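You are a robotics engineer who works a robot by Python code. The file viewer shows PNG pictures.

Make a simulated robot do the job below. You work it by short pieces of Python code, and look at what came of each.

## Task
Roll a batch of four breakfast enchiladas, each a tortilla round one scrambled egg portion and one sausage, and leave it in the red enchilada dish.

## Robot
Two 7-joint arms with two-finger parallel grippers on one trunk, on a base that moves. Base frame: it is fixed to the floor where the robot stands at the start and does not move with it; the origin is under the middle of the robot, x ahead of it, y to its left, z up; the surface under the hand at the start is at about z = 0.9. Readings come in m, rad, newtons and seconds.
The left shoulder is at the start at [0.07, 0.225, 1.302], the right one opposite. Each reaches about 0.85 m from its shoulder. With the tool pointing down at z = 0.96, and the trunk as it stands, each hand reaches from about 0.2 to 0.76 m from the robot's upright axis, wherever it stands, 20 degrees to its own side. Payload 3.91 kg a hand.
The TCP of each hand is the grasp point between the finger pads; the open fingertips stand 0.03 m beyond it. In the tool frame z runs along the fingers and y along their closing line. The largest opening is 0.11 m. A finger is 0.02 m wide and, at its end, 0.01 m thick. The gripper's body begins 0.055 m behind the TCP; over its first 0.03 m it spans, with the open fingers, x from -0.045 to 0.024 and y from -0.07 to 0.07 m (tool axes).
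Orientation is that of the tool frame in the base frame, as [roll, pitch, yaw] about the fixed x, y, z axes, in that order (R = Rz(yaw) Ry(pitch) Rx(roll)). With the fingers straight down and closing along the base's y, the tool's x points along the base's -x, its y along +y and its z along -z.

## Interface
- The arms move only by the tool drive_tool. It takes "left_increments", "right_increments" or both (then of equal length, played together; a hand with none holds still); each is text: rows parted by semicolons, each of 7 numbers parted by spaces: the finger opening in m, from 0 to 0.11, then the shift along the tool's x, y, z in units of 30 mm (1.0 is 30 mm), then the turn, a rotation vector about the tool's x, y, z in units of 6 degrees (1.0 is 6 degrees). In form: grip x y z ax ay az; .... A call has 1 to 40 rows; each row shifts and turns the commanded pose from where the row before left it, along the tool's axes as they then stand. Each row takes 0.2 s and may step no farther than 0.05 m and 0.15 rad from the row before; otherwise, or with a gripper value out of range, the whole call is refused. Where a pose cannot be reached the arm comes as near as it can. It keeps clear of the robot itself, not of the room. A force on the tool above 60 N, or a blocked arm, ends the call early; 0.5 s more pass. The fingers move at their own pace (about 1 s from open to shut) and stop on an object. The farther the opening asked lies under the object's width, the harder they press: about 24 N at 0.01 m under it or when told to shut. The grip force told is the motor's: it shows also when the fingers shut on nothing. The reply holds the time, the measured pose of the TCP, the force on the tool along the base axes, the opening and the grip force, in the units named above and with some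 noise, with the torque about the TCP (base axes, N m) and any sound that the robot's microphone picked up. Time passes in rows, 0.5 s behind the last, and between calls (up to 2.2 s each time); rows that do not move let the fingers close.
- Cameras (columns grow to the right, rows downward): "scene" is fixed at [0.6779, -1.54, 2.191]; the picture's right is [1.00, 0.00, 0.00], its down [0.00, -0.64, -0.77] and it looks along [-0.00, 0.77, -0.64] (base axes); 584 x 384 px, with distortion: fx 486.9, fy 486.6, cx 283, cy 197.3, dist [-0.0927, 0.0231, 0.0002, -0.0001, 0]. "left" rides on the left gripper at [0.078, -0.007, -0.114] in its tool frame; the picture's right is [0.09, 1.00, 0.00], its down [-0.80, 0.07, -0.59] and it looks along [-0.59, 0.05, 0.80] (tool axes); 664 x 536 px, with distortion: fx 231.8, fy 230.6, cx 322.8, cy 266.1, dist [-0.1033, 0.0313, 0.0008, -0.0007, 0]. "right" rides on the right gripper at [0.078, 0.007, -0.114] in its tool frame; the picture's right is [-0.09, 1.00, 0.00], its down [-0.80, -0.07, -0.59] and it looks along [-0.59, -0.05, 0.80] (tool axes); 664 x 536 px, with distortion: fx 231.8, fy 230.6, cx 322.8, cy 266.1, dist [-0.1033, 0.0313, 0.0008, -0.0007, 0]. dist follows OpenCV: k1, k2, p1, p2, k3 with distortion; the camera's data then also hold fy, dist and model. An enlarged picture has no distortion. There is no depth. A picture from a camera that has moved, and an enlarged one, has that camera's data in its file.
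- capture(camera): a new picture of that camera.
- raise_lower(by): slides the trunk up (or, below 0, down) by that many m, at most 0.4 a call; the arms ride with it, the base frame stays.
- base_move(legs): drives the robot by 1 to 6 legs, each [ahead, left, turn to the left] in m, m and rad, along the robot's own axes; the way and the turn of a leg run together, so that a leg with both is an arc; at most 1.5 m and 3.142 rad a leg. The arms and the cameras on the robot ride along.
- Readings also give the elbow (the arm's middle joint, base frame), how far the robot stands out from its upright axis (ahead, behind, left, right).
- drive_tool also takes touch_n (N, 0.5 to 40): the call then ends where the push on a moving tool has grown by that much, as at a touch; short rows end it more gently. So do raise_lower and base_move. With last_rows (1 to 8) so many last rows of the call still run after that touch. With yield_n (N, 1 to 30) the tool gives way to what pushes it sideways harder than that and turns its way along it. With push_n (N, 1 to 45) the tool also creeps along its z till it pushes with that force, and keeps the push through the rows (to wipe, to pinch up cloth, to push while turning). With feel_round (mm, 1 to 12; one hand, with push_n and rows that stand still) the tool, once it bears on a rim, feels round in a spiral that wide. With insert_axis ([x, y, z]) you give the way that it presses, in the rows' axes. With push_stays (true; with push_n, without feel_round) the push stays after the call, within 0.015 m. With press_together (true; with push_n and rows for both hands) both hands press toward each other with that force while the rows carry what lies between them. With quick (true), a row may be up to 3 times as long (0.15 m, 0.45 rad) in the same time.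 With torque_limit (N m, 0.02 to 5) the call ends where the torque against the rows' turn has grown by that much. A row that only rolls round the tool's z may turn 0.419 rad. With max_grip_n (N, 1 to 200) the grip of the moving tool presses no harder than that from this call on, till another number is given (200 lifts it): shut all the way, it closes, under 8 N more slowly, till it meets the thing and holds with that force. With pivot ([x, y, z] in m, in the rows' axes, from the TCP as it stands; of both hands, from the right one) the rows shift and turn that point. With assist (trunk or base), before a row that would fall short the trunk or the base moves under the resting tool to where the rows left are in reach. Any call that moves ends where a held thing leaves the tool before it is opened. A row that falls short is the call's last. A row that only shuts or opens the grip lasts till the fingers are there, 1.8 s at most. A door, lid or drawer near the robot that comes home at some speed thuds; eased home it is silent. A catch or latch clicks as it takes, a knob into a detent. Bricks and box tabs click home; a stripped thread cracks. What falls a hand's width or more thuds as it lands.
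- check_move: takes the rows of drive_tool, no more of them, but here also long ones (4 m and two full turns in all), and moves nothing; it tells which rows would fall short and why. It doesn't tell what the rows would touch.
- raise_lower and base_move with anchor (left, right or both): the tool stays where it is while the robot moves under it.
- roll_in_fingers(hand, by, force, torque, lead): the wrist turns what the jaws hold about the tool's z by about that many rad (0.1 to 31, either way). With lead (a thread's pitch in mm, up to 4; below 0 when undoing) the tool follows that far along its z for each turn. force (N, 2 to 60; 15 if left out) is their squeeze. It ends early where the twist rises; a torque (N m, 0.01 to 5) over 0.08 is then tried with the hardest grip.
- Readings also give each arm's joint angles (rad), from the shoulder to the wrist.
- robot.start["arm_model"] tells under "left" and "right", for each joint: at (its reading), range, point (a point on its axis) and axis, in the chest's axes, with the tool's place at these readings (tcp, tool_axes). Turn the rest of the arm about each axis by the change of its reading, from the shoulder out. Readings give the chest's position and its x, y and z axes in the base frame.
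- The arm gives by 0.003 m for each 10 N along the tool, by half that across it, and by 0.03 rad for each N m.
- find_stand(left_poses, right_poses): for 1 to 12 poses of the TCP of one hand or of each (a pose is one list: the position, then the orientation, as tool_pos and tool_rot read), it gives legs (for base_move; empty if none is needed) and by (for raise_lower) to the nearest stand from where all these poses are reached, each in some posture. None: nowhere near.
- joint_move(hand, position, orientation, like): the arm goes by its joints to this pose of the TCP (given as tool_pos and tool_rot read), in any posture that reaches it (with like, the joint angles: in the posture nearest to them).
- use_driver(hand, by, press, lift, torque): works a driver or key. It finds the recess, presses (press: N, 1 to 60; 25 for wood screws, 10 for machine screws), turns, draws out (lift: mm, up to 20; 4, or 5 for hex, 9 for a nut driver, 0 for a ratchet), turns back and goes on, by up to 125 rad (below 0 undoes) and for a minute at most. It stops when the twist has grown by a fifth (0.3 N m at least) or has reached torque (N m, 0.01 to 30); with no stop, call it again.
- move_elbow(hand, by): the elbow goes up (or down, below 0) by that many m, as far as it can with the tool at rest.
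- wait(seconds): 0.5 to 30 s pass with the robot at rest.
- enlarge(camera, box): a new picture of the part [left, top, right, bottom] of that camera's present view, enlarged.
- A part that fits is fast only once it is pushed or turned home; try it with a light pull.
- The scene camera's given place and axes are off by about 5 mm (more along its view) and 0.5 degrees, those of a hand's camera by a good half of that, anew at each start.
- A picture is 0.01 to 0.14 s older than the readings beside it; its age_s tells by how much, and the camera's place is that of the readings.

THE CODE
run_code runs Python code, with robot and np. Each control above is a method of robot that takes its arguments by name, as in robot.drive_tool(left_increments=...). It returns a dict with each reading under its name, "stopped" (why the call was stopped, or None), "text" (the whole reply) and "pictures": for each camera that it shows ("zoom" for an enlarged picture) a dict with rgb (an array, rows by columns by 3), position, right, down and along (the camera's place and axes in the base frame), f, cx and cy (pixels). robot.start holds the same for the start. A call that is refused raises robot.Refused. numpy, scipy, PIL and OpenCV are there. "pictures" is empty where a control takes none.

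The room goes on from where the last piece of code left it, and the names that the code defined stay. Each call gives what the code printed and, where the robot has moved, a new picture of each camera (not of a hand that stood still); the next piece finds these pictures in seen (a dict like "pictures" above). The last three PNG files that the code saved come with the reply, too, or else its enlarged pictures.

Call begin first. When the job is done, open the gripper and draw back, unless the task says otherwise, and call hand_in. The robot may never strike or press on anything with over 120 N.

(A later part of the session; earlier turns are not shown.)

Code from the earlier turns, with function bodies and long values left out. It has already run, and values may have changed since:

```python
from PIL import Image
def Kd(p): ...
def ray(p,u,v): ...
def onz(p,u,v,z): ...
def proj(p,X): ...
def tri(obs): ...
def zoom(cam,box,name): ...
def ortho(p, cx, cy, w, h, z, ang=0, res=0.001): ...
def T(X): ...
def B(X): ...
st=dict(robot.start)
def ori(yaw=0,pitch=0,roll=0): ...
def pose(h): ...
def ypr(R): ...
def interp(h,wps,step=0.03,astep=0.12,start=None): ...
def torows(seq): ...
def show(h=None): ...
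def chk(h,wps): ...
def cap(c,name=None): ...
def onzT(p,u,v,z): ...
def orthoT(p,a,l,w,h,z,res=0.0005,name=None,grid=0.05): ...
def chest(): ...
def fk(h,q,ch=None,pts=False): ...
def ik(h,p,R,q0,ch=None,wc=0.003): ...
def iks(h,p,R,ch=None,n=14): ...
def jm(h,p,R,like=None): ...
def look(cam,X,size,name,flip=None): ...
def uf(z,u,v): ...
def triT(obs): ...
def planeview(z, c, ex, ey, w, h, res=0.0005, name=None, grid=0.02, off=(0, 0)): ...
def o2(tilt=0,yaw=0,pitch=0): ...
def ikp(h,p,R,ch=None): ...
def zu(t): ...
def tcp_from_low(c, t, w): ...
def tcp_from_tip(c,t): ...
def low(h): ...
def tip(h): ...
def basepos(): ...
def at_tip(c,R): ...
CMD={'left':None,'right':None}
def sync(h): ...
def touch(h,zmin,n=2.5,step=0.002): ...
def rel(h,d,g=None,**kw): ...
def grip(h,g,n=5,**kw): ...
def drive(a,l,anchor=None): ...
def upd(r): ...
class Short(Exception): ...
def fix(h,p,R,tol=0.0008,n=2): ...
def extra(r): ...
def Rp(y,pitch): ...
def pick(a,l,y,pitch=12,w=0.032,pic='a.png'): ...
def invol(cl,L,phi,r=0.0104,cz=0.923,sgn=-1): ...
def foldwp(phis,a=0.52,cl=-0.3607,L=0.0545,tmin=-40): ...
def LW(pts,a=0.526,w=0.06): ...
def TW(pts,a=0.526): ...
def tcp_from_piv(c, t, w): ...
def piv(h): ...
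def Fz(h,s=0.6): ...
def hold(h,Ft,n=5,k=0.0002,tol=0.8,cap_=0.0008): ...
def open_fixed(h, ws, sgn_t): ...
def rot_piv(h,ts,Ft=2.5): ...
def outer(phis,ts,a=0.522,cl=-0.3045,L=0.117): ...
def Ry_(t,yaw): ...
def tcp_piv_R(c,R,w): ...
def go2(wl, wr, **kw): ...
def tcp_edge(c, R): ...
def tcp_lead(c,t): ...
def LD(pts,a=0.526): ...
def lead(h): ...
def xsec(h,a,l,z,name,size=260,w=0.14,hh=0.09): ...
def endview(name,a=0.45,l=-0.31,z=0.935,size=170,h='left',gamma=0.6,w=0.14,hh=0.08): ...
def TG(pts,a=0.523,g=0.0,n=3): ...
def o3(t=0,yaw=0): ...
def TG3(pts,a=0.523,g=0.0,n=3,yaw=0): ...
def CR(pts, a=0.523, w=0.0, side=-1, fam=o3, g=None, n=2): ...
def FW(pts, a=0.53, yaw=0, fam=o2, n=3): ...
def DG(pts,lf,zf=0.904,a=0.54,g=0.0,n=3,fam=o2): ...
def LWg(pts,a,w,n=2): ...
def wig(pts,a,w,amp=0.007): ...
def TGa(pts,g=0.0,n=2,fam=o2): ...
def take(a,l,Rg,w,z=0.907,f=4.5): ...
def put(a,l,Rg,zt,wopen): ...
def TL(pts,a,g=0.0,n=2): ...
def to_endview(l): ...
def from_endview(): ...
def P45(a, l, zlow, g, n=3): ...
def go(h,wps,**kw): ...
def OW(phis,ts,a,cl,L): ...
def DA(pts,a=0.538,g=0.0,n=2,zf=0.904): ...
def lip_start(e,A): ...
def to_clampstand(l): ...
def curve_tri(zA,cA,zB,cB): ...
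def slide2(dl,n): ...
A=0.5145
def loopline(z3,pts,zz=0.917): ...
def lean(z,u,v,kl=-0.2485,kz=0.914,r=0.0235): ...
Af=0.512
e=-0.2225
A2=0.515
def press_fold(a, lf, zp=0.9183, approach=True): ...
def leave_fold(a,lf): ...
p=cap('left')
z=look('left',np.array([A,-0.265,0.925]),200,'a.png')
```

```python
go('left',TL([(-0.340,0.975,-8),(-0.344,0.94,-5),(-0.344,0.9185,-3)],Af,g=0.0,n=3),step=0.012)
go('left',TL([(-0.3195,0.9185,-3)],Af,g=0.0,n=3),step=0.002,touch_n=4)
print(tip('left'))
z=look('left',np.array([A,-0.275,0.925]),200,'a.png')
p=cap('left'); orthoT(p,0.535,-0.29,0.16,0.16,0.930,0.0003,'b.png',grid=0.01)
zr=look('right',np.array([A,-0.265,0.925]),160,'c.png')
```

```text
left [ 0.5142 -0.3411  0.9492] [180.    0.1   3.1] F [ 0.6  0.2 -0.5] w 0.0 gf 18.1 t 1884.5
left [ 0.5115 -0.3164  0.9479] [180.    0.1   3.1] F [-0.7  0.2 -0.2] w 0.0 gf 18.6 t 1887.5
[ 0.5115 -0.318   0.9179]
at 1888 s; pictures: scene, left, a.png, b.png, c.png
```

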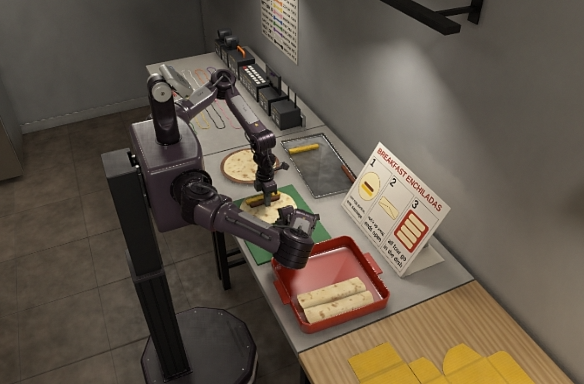

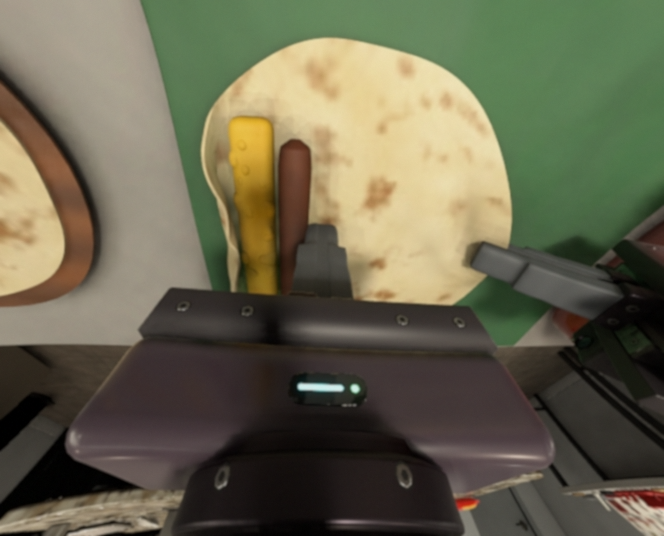

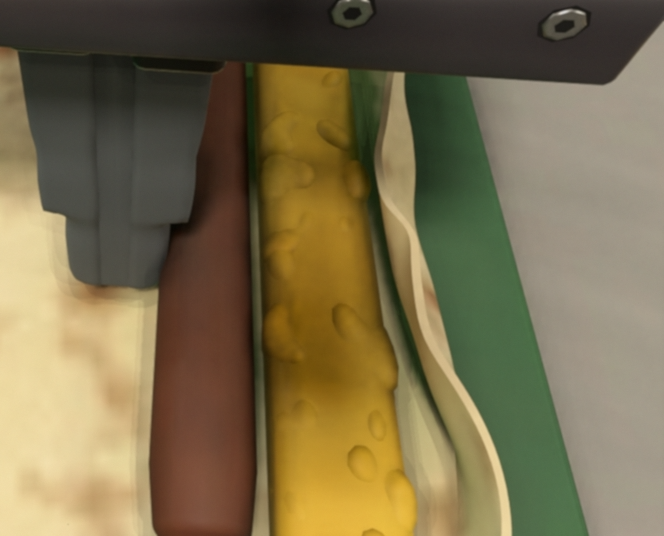

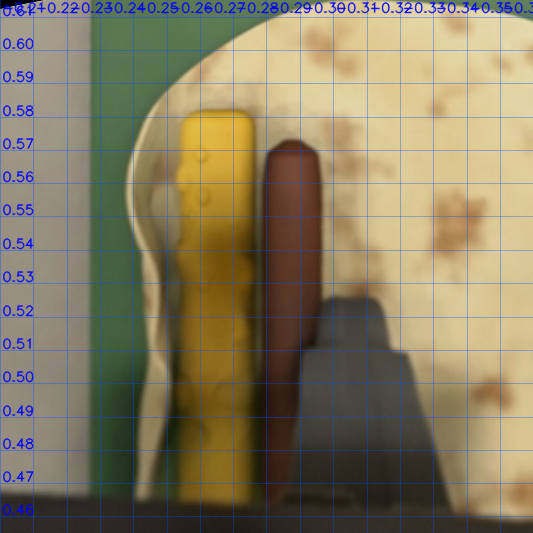

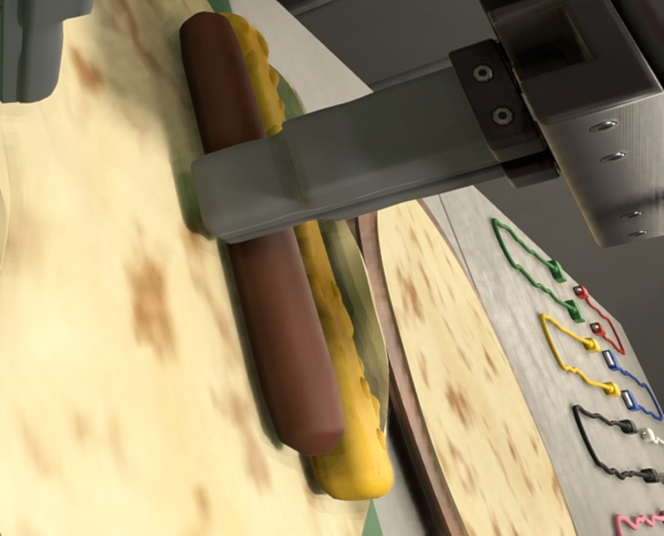

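```python
go('left',TL([(-0.323,0.921,-3),(-0.324,0.96,-3)],Af,g=0.0,n=3),step=0.01)
go('left',[(np.array([0.49,-0.26,1.01]),o2(0),0.09,2)],step=0.02)
p=cap('left'); orthoT(p,0.515,-0.29,0.16,0.22,0.928,0.0003,'b.png',grid=0.01)
t0=tip('right').copy(); print(t0)
go('left',[(np.array([0.48,-0.17,1.05]),o2(-20),0.06,2)],step=0.03)
drive(0.09,-0.12,'right')
go('left',[(np.array([0.45,0.16,1.0]),o2(-33),0.11,2)],step=0.03)
print(tip('right'))
z=look('left',np.array([A,-0.255,0.93]),130,'a.png')
```

```text
left [ 0.5112 -0.3213  0.9899] [180.   -0.1   3.2] F [ 0.7  0.1 -0.2] w 0.0 gf 18.5 t 1889.4
left [ 0.4895 -0.2577  1.0097] [180.   -0.    0.1] F [-0.1 -0.6 -0.1] w 0.0905 gf 0.1 t 1890.9
[ 0.5147 -0.4325  0.93  ]
left [ 0.48   -0.1679  1.0513] [180.   -0.3  20. ] F [ 0.1 -0.2  0.7] w 0.0602 gf 0.1 t 1892.3
None [] (array([ 0.0909, -0.1235]), -0.007000000000000006)
left [0.4584 0.117  1.0497] [179.9  -0.5  19.9] F [-0.1  0.  -0.7] w 0.0602 gf 0.1 t 1898.6
right [ 0.5139 -0.4619  0.9477] [179.7  -0.  -51.8] F [-0.5  0.2 -0.4] w 0.0019 gf 9.6 t 1898.6
left [0.4495 0.1605 0.9995] [179.8   0.1  33.1] F [ 0.3 -0.9 -1.3] w 0.1099 gf 0.1 t 1900.3
[ 0.5136 -0.4386  0.9292]
at 1900 s; pictures: scene, right, left, b.png, a.png
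```

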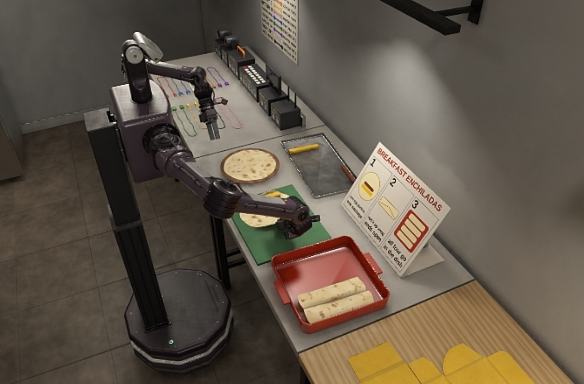

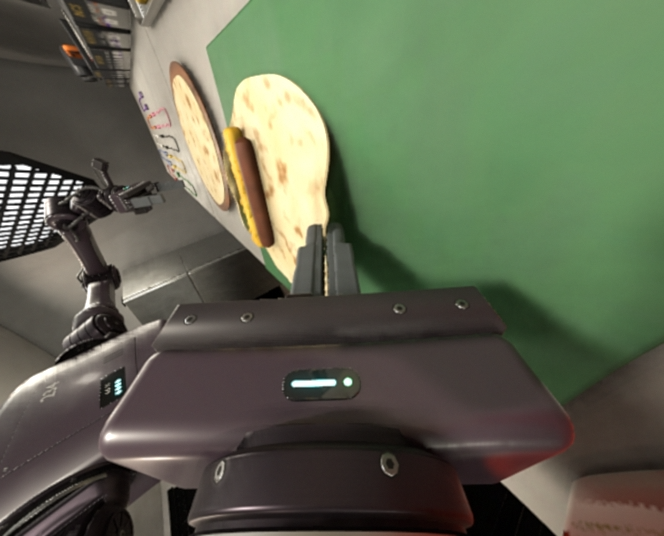

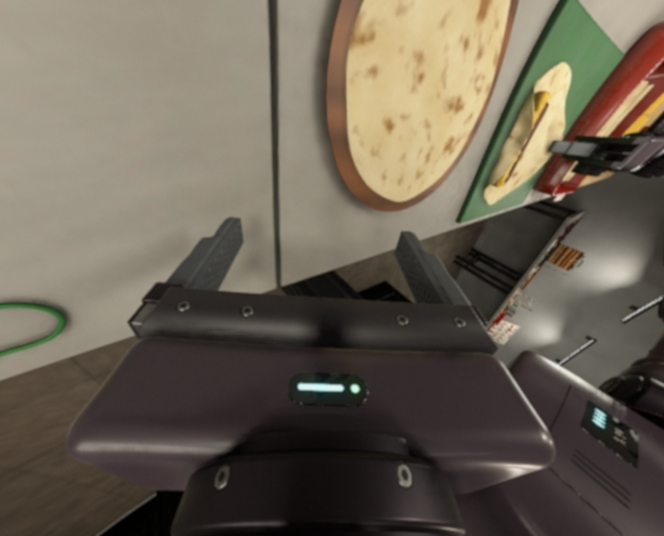

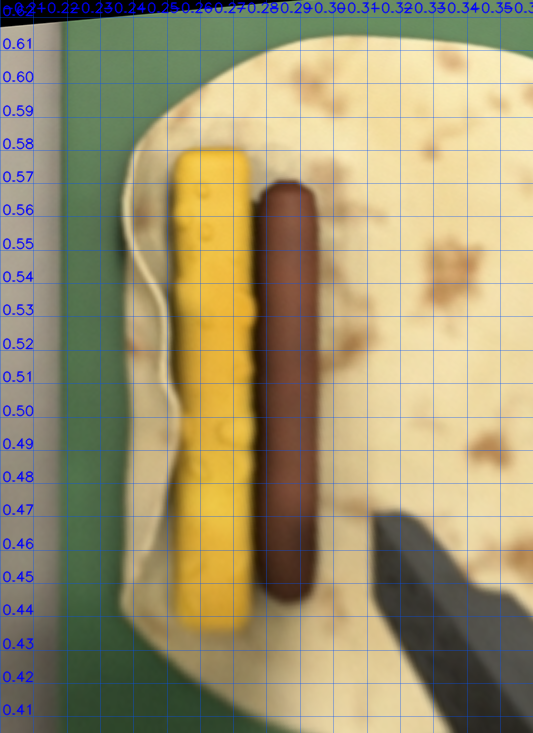

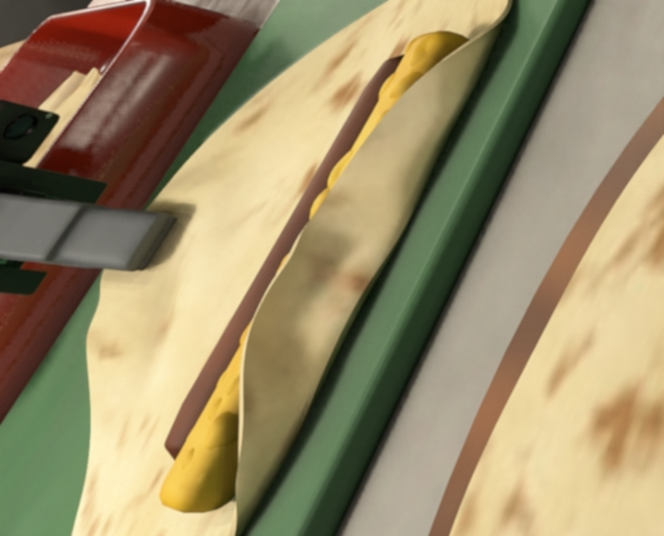

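```python
cl=-0.302; L=0.137; A=0.5135
CMD['right']=None
go('right',OW([15,30,45,60,75,90,105,120,135,145,155],[52,50,44,30,15,0,-12,-22,-30,-33,-36],A,cl,L-0.0015),step=0.015,astep=0.1)
print(tip('right'))
def lookg(cam,X,size,name,g=0.65):
    z=look(cam,np.array(X),size,None)
    im=z['rgb'] if cam=='scene' else z['rgb'][::-1,::-1]
    Image.fromarray((255*(im/255.)**g).astype(np.uint8)).save(name); return z
z=lookg('left',[A,-0.255,0.93],130,'a.png')
p=cap('right'); orthoT(p,0.53,-0.27,0.16,0.22,0.926,0.0004,'b.png',grid=0.01)
```

```text
right [ 0.514  -0.1903  1.0019] [-179.9   -0.2   35.8] F [-1.1  0.3 -1.3] w 0.0019 gf 9.6 t 1907.9
[ 0.5141 -0.2079  0.9776]
at 1908 s; pictures: scene, right, a.png, b.png
```

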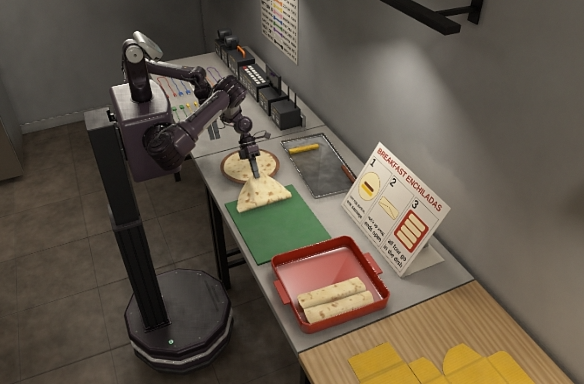

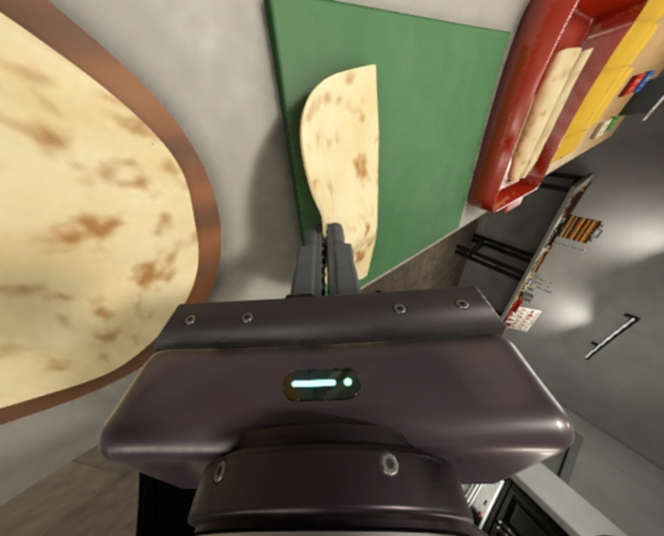

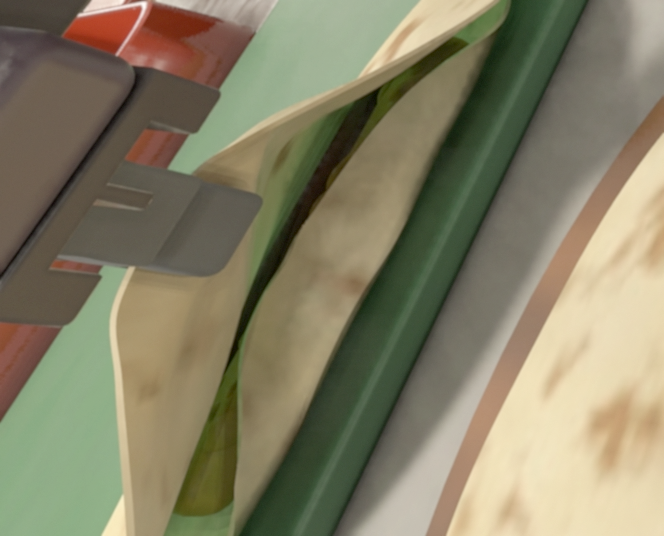

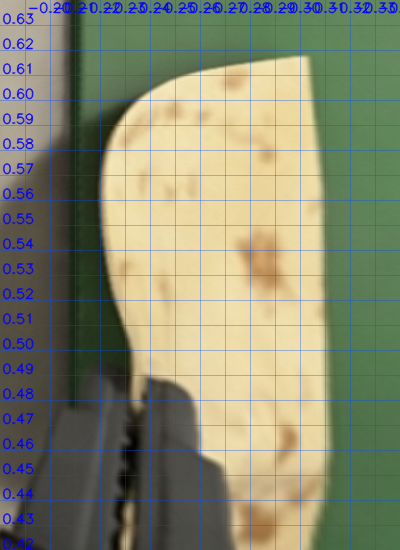

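```python
try:
    go('right',OW([163,170],[-38,-40],A,cl,L-0.001)+TL([(-0.199,0.940,-40)],A),step=0.005,astep=0.05)
except Short as ex:
    print(ex)
    go('right',OW([163,170],[-35,-35],A,cl,L-0.001)+TL([(-0.199,0.940,-35)],A),step=0.005,astep=0.05)
print(tip('right'))
z=lookg('left',[A,-0.245,0.93],130,'a.png')
```

```text
right hand would fall short: row 5, 6, 7, 8, 9 (row 5: the arm would meet the robot's body; short by 0.005 m and 0.017 rad; no clear posture reaches the last pose from here; it does with the base 0.071 m ahead and 0.071 to the left; it does with the tool turned by [0.244, 0.105, 0.0] rad about the base axes; with assist the robot looks for a place from which the rows are in reach)
right [ 0.5121 -0.1829  0.9668] [-179.9   -0.    34.9] F [ 0.2  0.1 -0.9] w 0.0019 gf 10.0 t 1910.1
[ 0.5121 -0.2001  0.9422]
at 1910 s; pictures: scene, right, a.png
```

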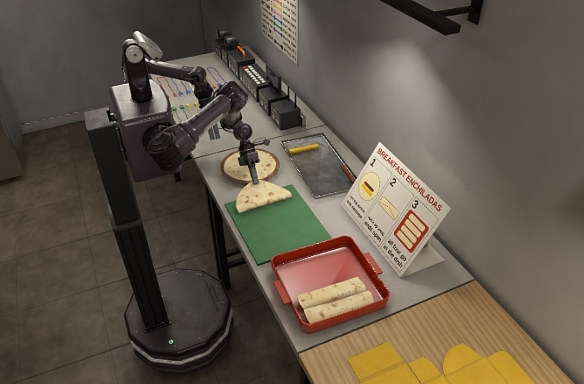

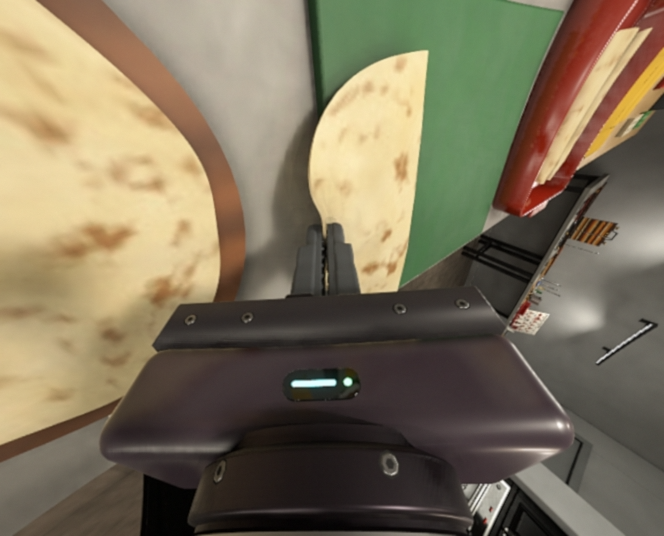

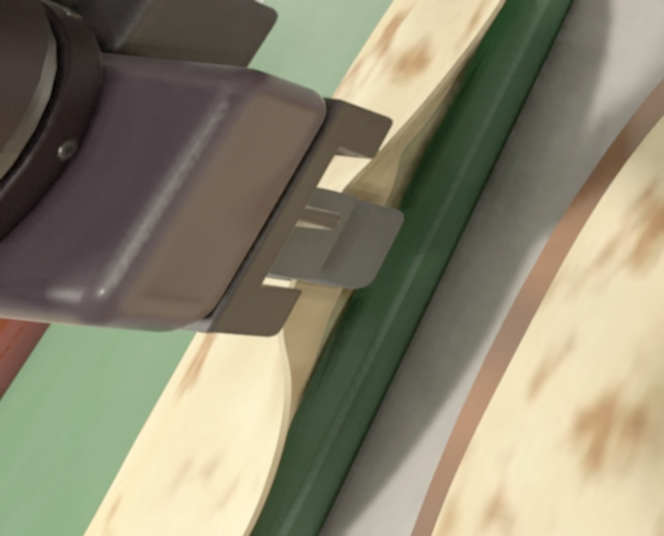

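```python
grip('right',0.012,n=4,max_grip_n=200)
go('right',TL([(-0.197,0.942,-35)],A,g=0.03,n=4),step=0.003)
z=lookg('left',[A,-0.235,0.93],130,'a.png')
go('right',TL([(-0.186,0.955,-33),(-0.186,1.0,-20)],A,g=0.03,n=3),step=0.01)
z=lookg('left',[A,-0.235,0.93],130,'b.png')
p=cap('right'); orthoT(p,0.52,-0.26,0.18,0.26,0.926,0.0004,'c.png',grid=0.01)
```

```text
right [ 0.5119 -0.1822  0.9673] [-179.9    0.1   34.9] F [-0.4  0.3  0.4] w 0.0119 gf 0.1 t 1911.5
right [ 0.5125 -0.1791  0.9657] [-179.9    0.1   34.9] F [0.3 0.1 0.4] w 0.0301 gf 0.0 t 1912.9
right [ 0.5133 -0.1747  1.0302] [-179.7   -0.1   20.2] F [-0.1 -0.3 -0.6] w 0.0301 gf 0.0 t 1915.0
at 1915 s; pictures: scene, right, a.png, b.png, c.png
```

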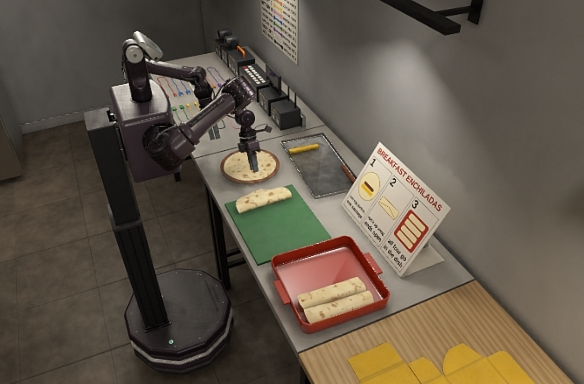

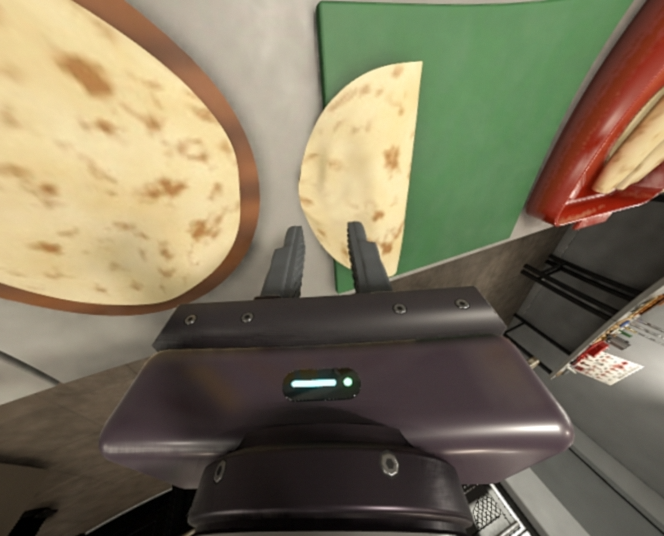

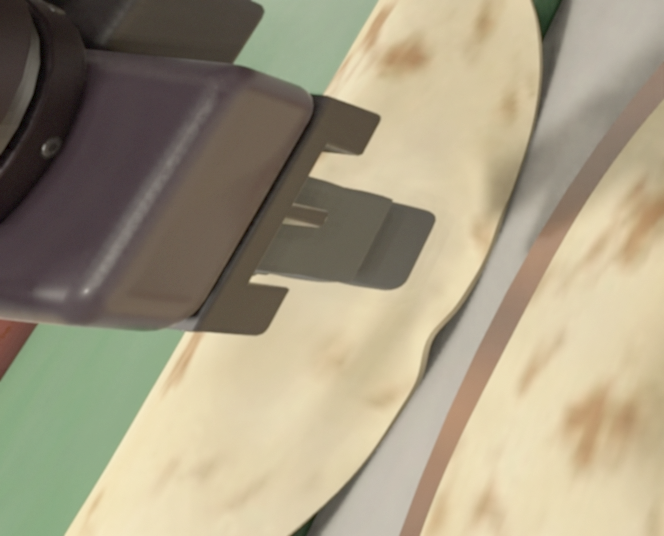

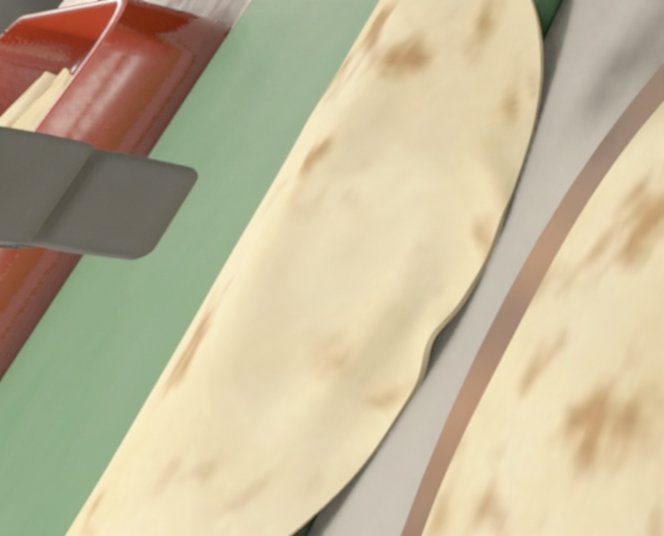

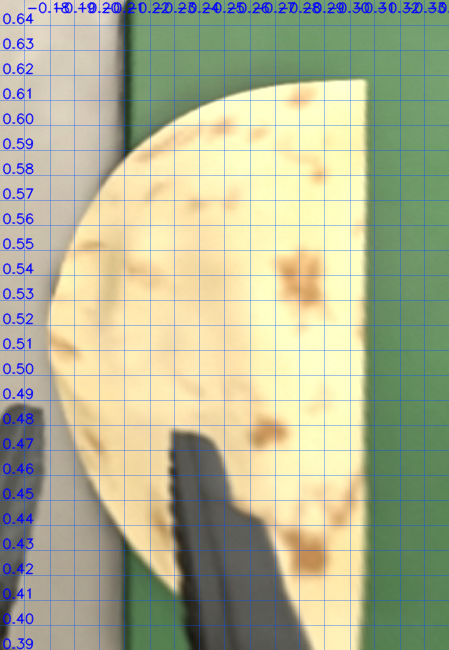

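```python
to_clampstand(-0.268)
zz=endview('a.png',a=0.47,l=-0.27,z=0.93,size=200)
z=lookg('left',[0.47,-0.27,0.925],200,'b.png',0.55)
show()
```

```text
None [] (array([-0.0345, -0.3129]), -0.015000000000000013)
left [ 0.3996 -0.0581  1.0698] [179.8   0.1   0. ] F [ 0.4 -0.6  0.4] w 0.0603 gf 0.1 t 1919.9
right [ 0.4355 -0.4293  1.0593] [179.9   0.1   0. ] F [-0.2 -0.5  0. ] w 0.0806 gf 0.0 t 1919.9
right [ 0.5198 -0.3574  1.0496] [ 0.2 -0.1 -0. ] F [-0.1  1.2  0.7] w 0.0806 gf 0.1 t 1926.8
left [ 0.3514 -0.2674  0.944 ] [-5.9 57.9  0.3] F [-0.6 -0.7  0.6] w 0.1094 gf 0.1 t 1936.7
[1.435, 0.412, -2.327, 2.208, -0.202, -1.569, 2.405]
left [ 0.3514 -0.2674  0.944 ] [-5.9 57.9  0.3] F [-0.6 -0.7  0.6] w 0.1094 gf 0.1 t 1936.7
right [ 0.5185 -0.3595  1.0493] [ 0.2 -0.1  0. ] F [-0.1  0.2  0.2] w 0.0806 gf 0.2 t 1936.7
at 1937 s; pictures: scene, right, left, a.png, b.png
```

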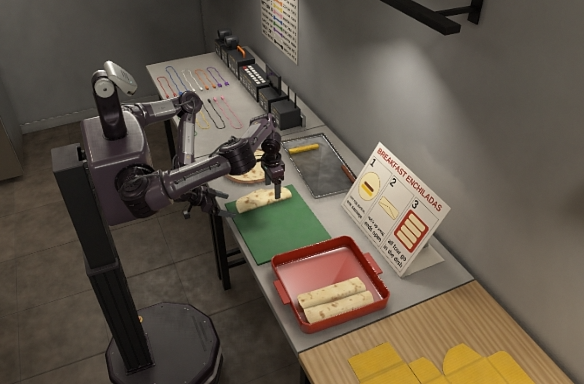

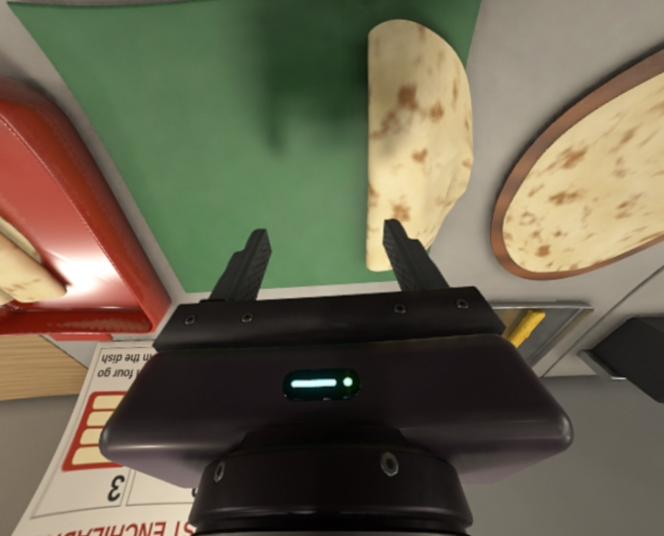

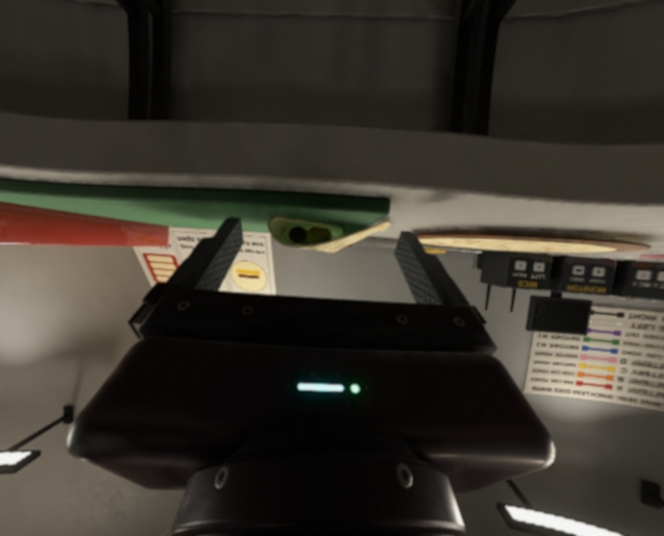

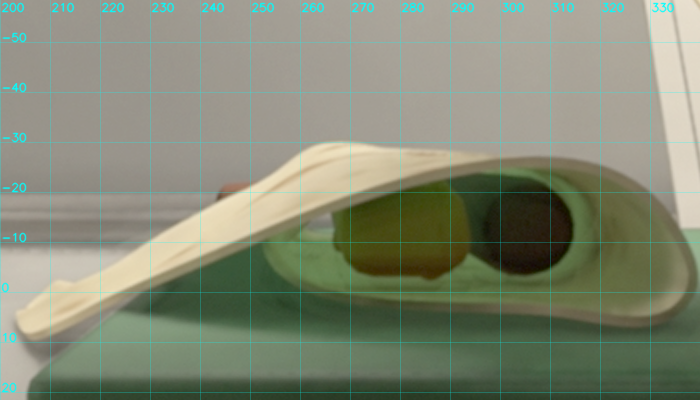

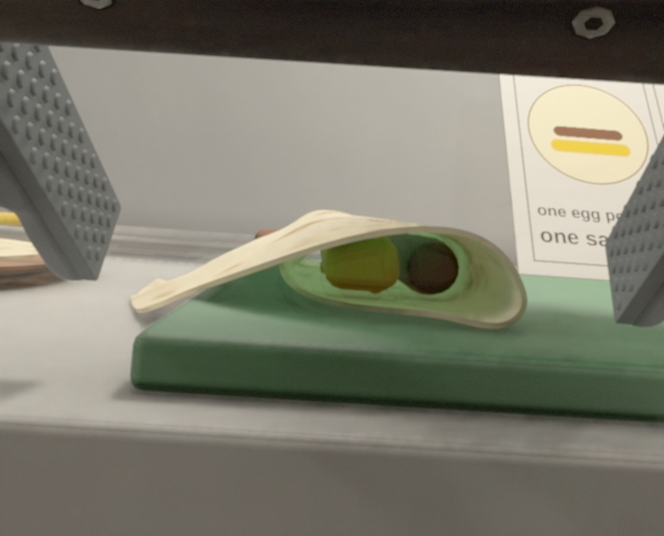

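```python
Ac=0.511
go('right',FW([(-0.244,0.975,-0.325,0.975),(-0.244,0.947,-0.325,0.947)],a=Ac,fam=o3),step=0.02)
w=FW([(-0.244,0.947,-0.325,0.947)],a=Ac,fam=o3)[0]; fix('right',w[0],w[1])
go('right',FW([(-0.244,0.930,-0.325,0.930),(-0.245,0.921,-0.325,0.921)],a=Ac,fam=o3),step=0.003,touch_n=4)
print(tip('right'))
zz=endview('a.png',a=0.50,l=-0.275,z=0.93,size=200)
z=lookg('right',[Ac,-0.275,0.925],300,'b.png',0.8)
```

```text
right [ 0.5103 -0.2831  0.9771] [ 0.2 -0.1 -0. ] F [ 0.3  0.3 -0.9] w 0.0806 gf 0.0 t 1938.8
right [ 0.5116 -0.2832  0.9528] [ 0.  -0.1  0.1] F [ 0.1 -0.9  0.2] w 0.0806 gf 0.0 t 1943.7
[ 0.5116 -0.2831  0.9228]
at 1944 s; pictures: scene, right, a.png, b.png
```

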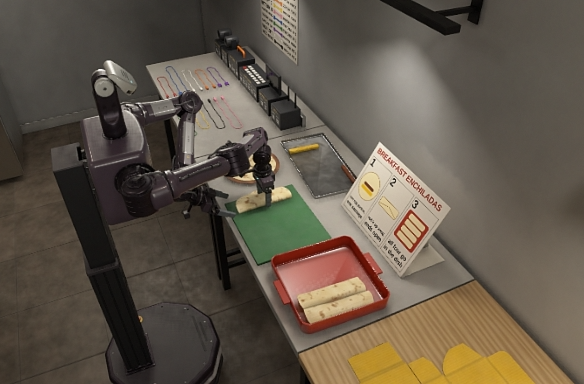

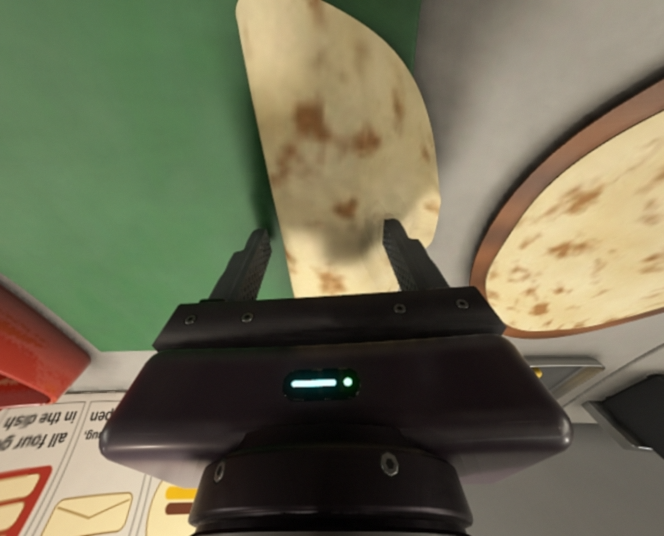

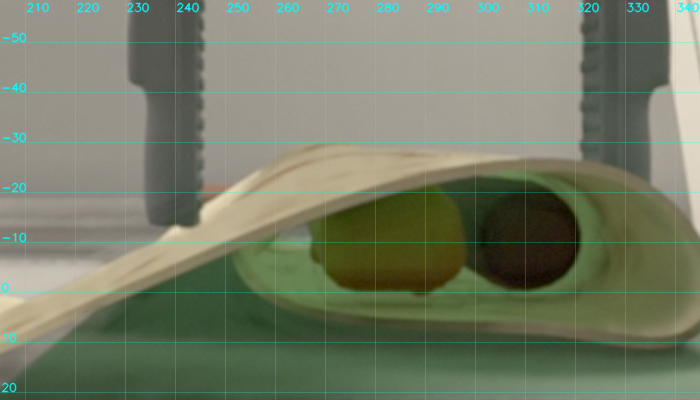

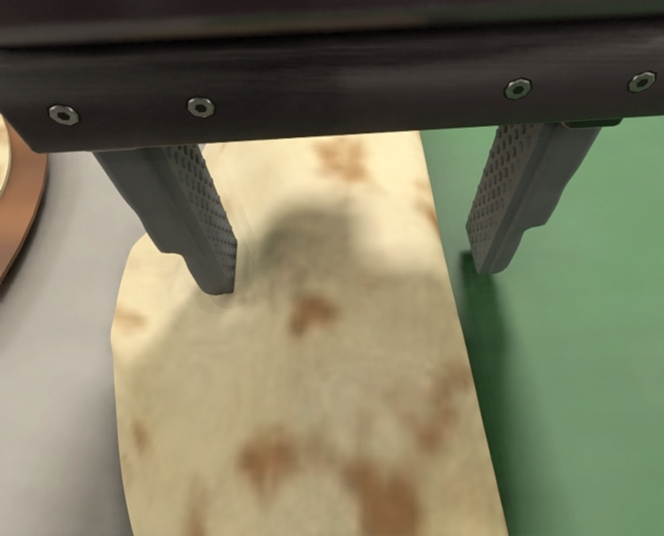

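```python
CMD['right']=None
go('right',FW([(-0.245,0.9185,-0.324,0.9185),(-0.251,0.9185,-0.321,0.9185),(-0.256,0.9185,-0.319,0.9185)],a=Ac,fam=o3,n=4),step=0.002)
print(tip('right'))
zz=endview('a.png',a=0.50,l=-0.275,z=0.93,size=200)
go('right',FW([(-0.260,0.9185,-0.3175,0.9185)],a=Ac,fam=o3,n=4),step=0.002)
print(tip('right'))
zz=endview('b.png',a=0.50,l=-0.275,z=0.93,size=200)
z=lookg('right',[Ac,-0.275,0.925],300,'c.png',0.8)
```

```text
right [ 0.5093 -0.2892  0.9481] [ 0.1 -0.1 -0. ] F [-0.5  0.2 -0.8] w 0.0632 gf 0.2 t 1948.1
[ 0.5093 -0.2893  0.9181]
right [ 0.5105 -0.2904  0.9485] [ 0.1 -0.2 -0.1] F [-0.2  0.4 -0.2] w 0.0574 gf 0.3 t 1949.7
[ 0.5104 -0.2905  0.9185]
at 1950 s; pictures: scene, right, a.png, b.png, c.png
```

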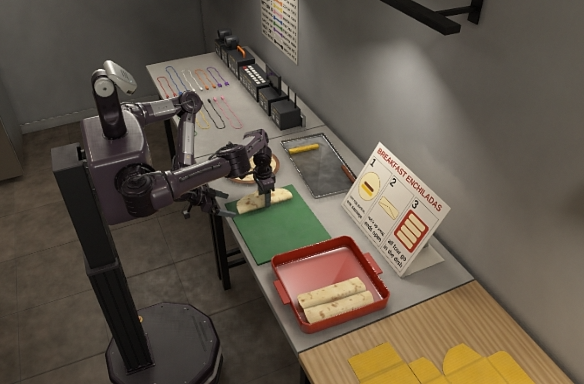

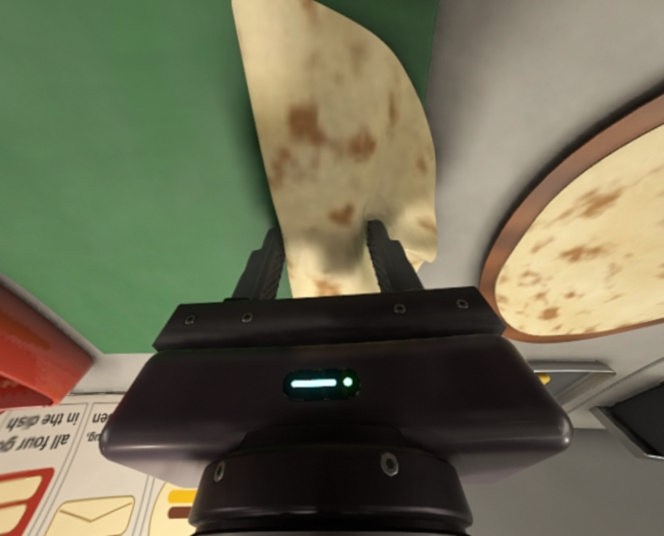

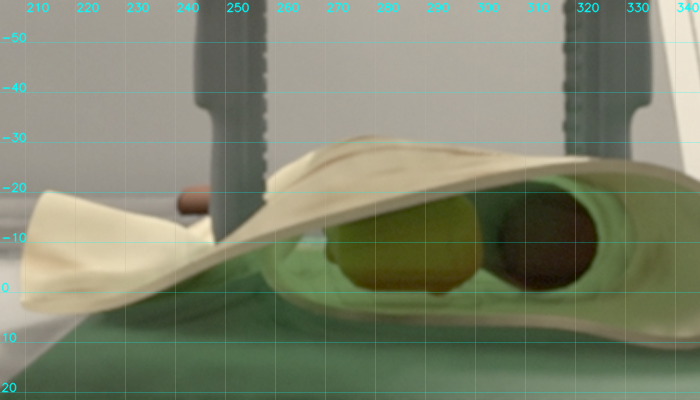

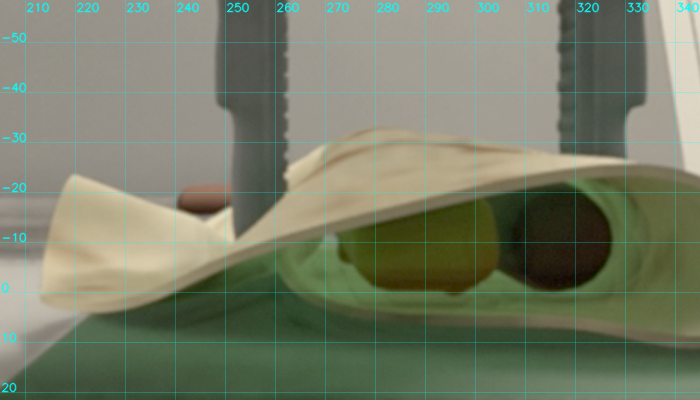

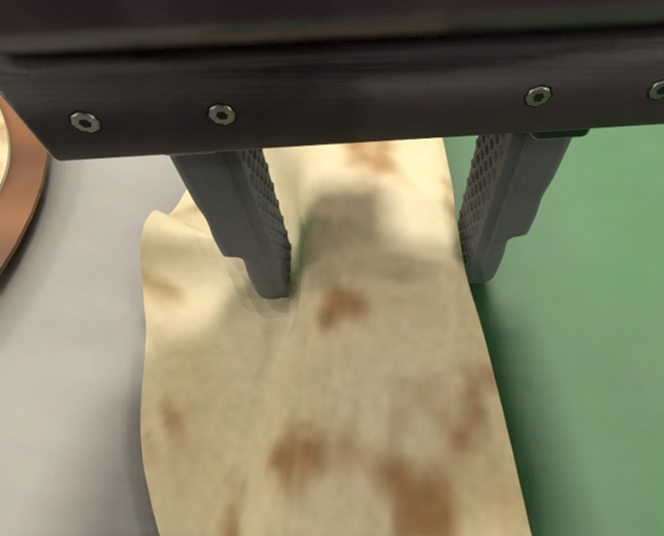

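```python
grip('right',0.0,n=10,max_grip_n=6)
zz=endview('a.png',a=0.50,l=-0.285,z=0.93,size=200)
CMD['right']=None
rel('right',[0,0,0.012],g=0.0,step=0.002)
zz=endview('b.png',a=0.50,l=-0.285,z=0.935,size=200)
z=lookg('right',[Ac,-0.285,0.935],300,'c.png',0.8)
```

```text
right [ 0.5107 -0.2905  0.9486] [ 0.1 -0.2  0.2] F [-0.7  0.6  0.2] w 0.051 gf 6.2 t 1952.8
right [ 0.5107 -0.2907  0.9604] [ 0.1 -0.2  0.2] F [ 0.5 -0.2 -1.8] w 0.0512 gf 5.7 t 1954.8
at 1955 s; pictures: scene, right, a.png, b.png, c.png
```

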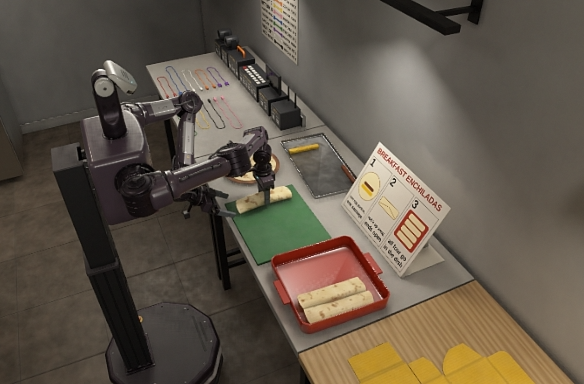

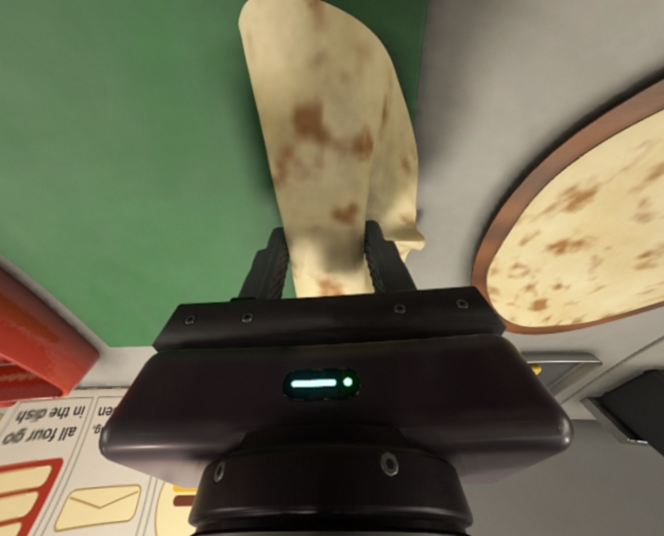

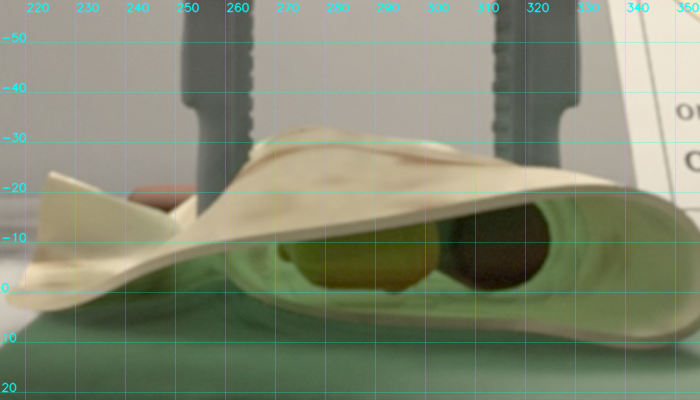

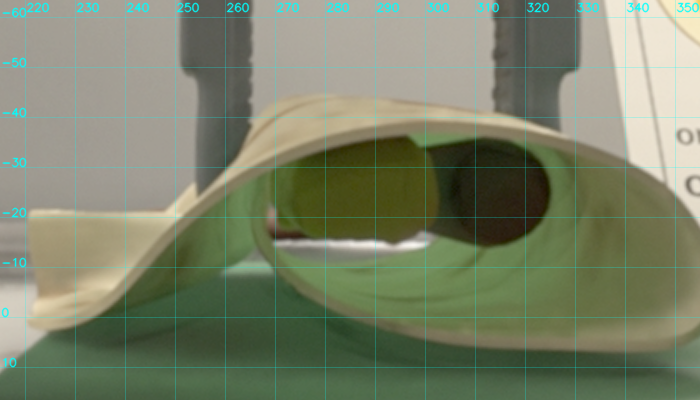

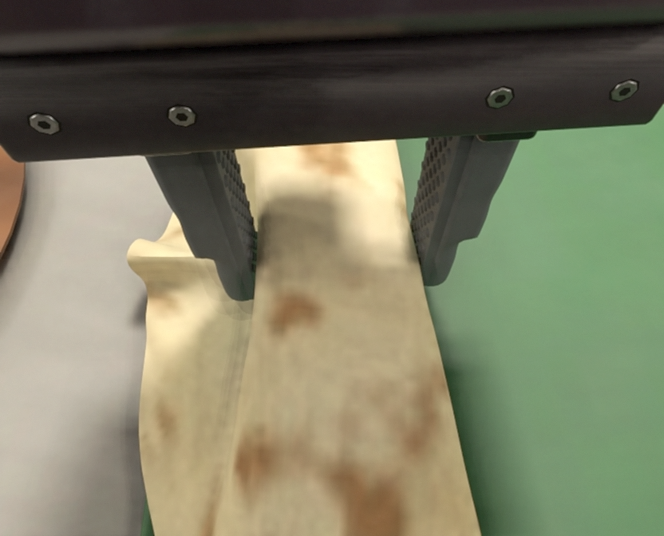

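```python
go('right',[(np.array([Ac,-0.2905,0.99]),o3(0),0.0,3),(np.array([Ac,-0.2905,1.025]),o3(0),0.0,3)],step=0.006)
z=lookg('left',[0.47,-0.285,0.98],260,'a.png',0.55)
z3=look('scene',[0.515,-0.29,0.98],110,'c.png')
```

```text
right [ 0.5102 -0.2897  1.0249] [ 0.1  0.3 -0. ] F [ 0.4 -0.4 -1. ] w 0.0512 gf 6.0 t 1957.4
at 1957 s; pictures: scene, right, a.png, c.png
```

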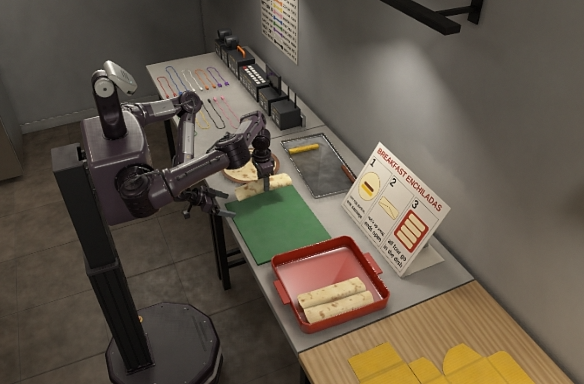

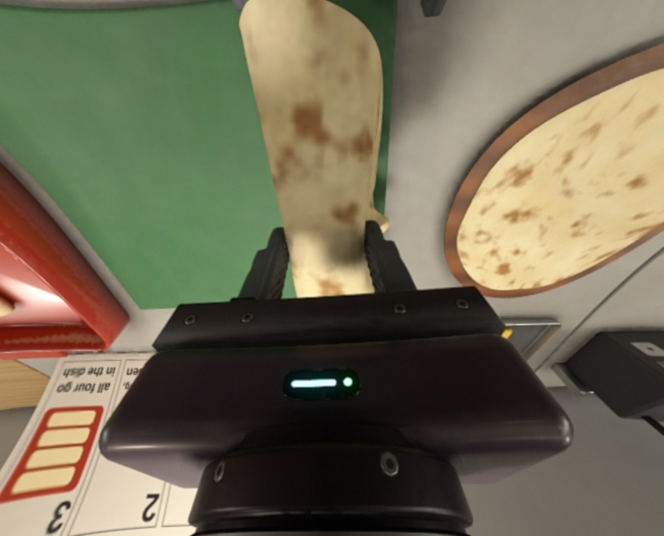

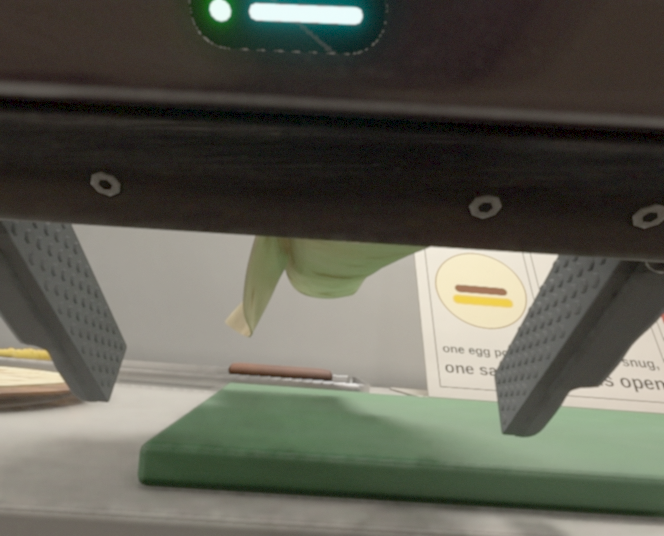

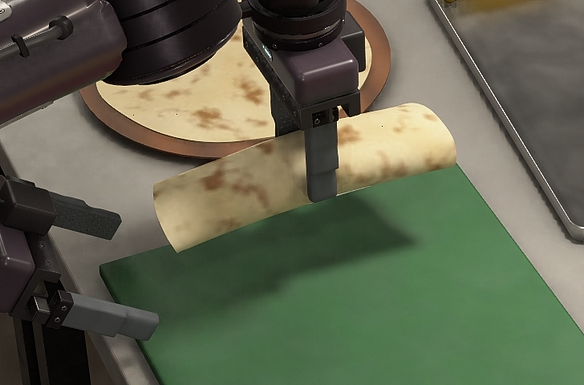

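```python
def spin_and_go(l0):
    pr=np.array([0.53,l0,1.04])
    go('right',[(pr,o3(0),0.0,2)]+[(pr,ori(y),0.0,2) for y in [45,90,135,179.9]],astep=0.09,step=0.01)
    go('right',TL([(-0.275,1.012,20)],0.538),astep=0.06,step=0.01)
    lb=basepos()[0][1]; l=pose('left')[0][1]
    go('left',[(np.array([0.35,l,0.975]),ori(-8,55),0.11,2),(np.array([0.355,lb+0.10,1.0]),ori(-15,48),0.11,2),(np.array([0.38,lb+0.16,1.04]),ori(-20,48),0.11,2)])
spin_and_go(-0.29)
z3=look('scene',[0.515,-0.29,1.0],130,'c.png')
```

```text
right [ 0.5288 -0.2878  1.0396] [179.7  -0.    0.1] F [ 0.9  0.5 -1.3] w 0.0514 gf 6.5 t 1965.7
right [ 0.5371 -0.2853  1.0393] [179.7   0.1 -19.6] F [-0.7 -0.3 -1.7] w 0.0513 gf 6.1 t 1968.0
left [ 0.3788 -0.154   1.0383] [-19.8  48.1  -0.4] F [ 0.3  0.4 -0.2] w 0.1094 gf 0.0 t 1970.1
at 1970 s; pictures: scene, right, left, c.png
```

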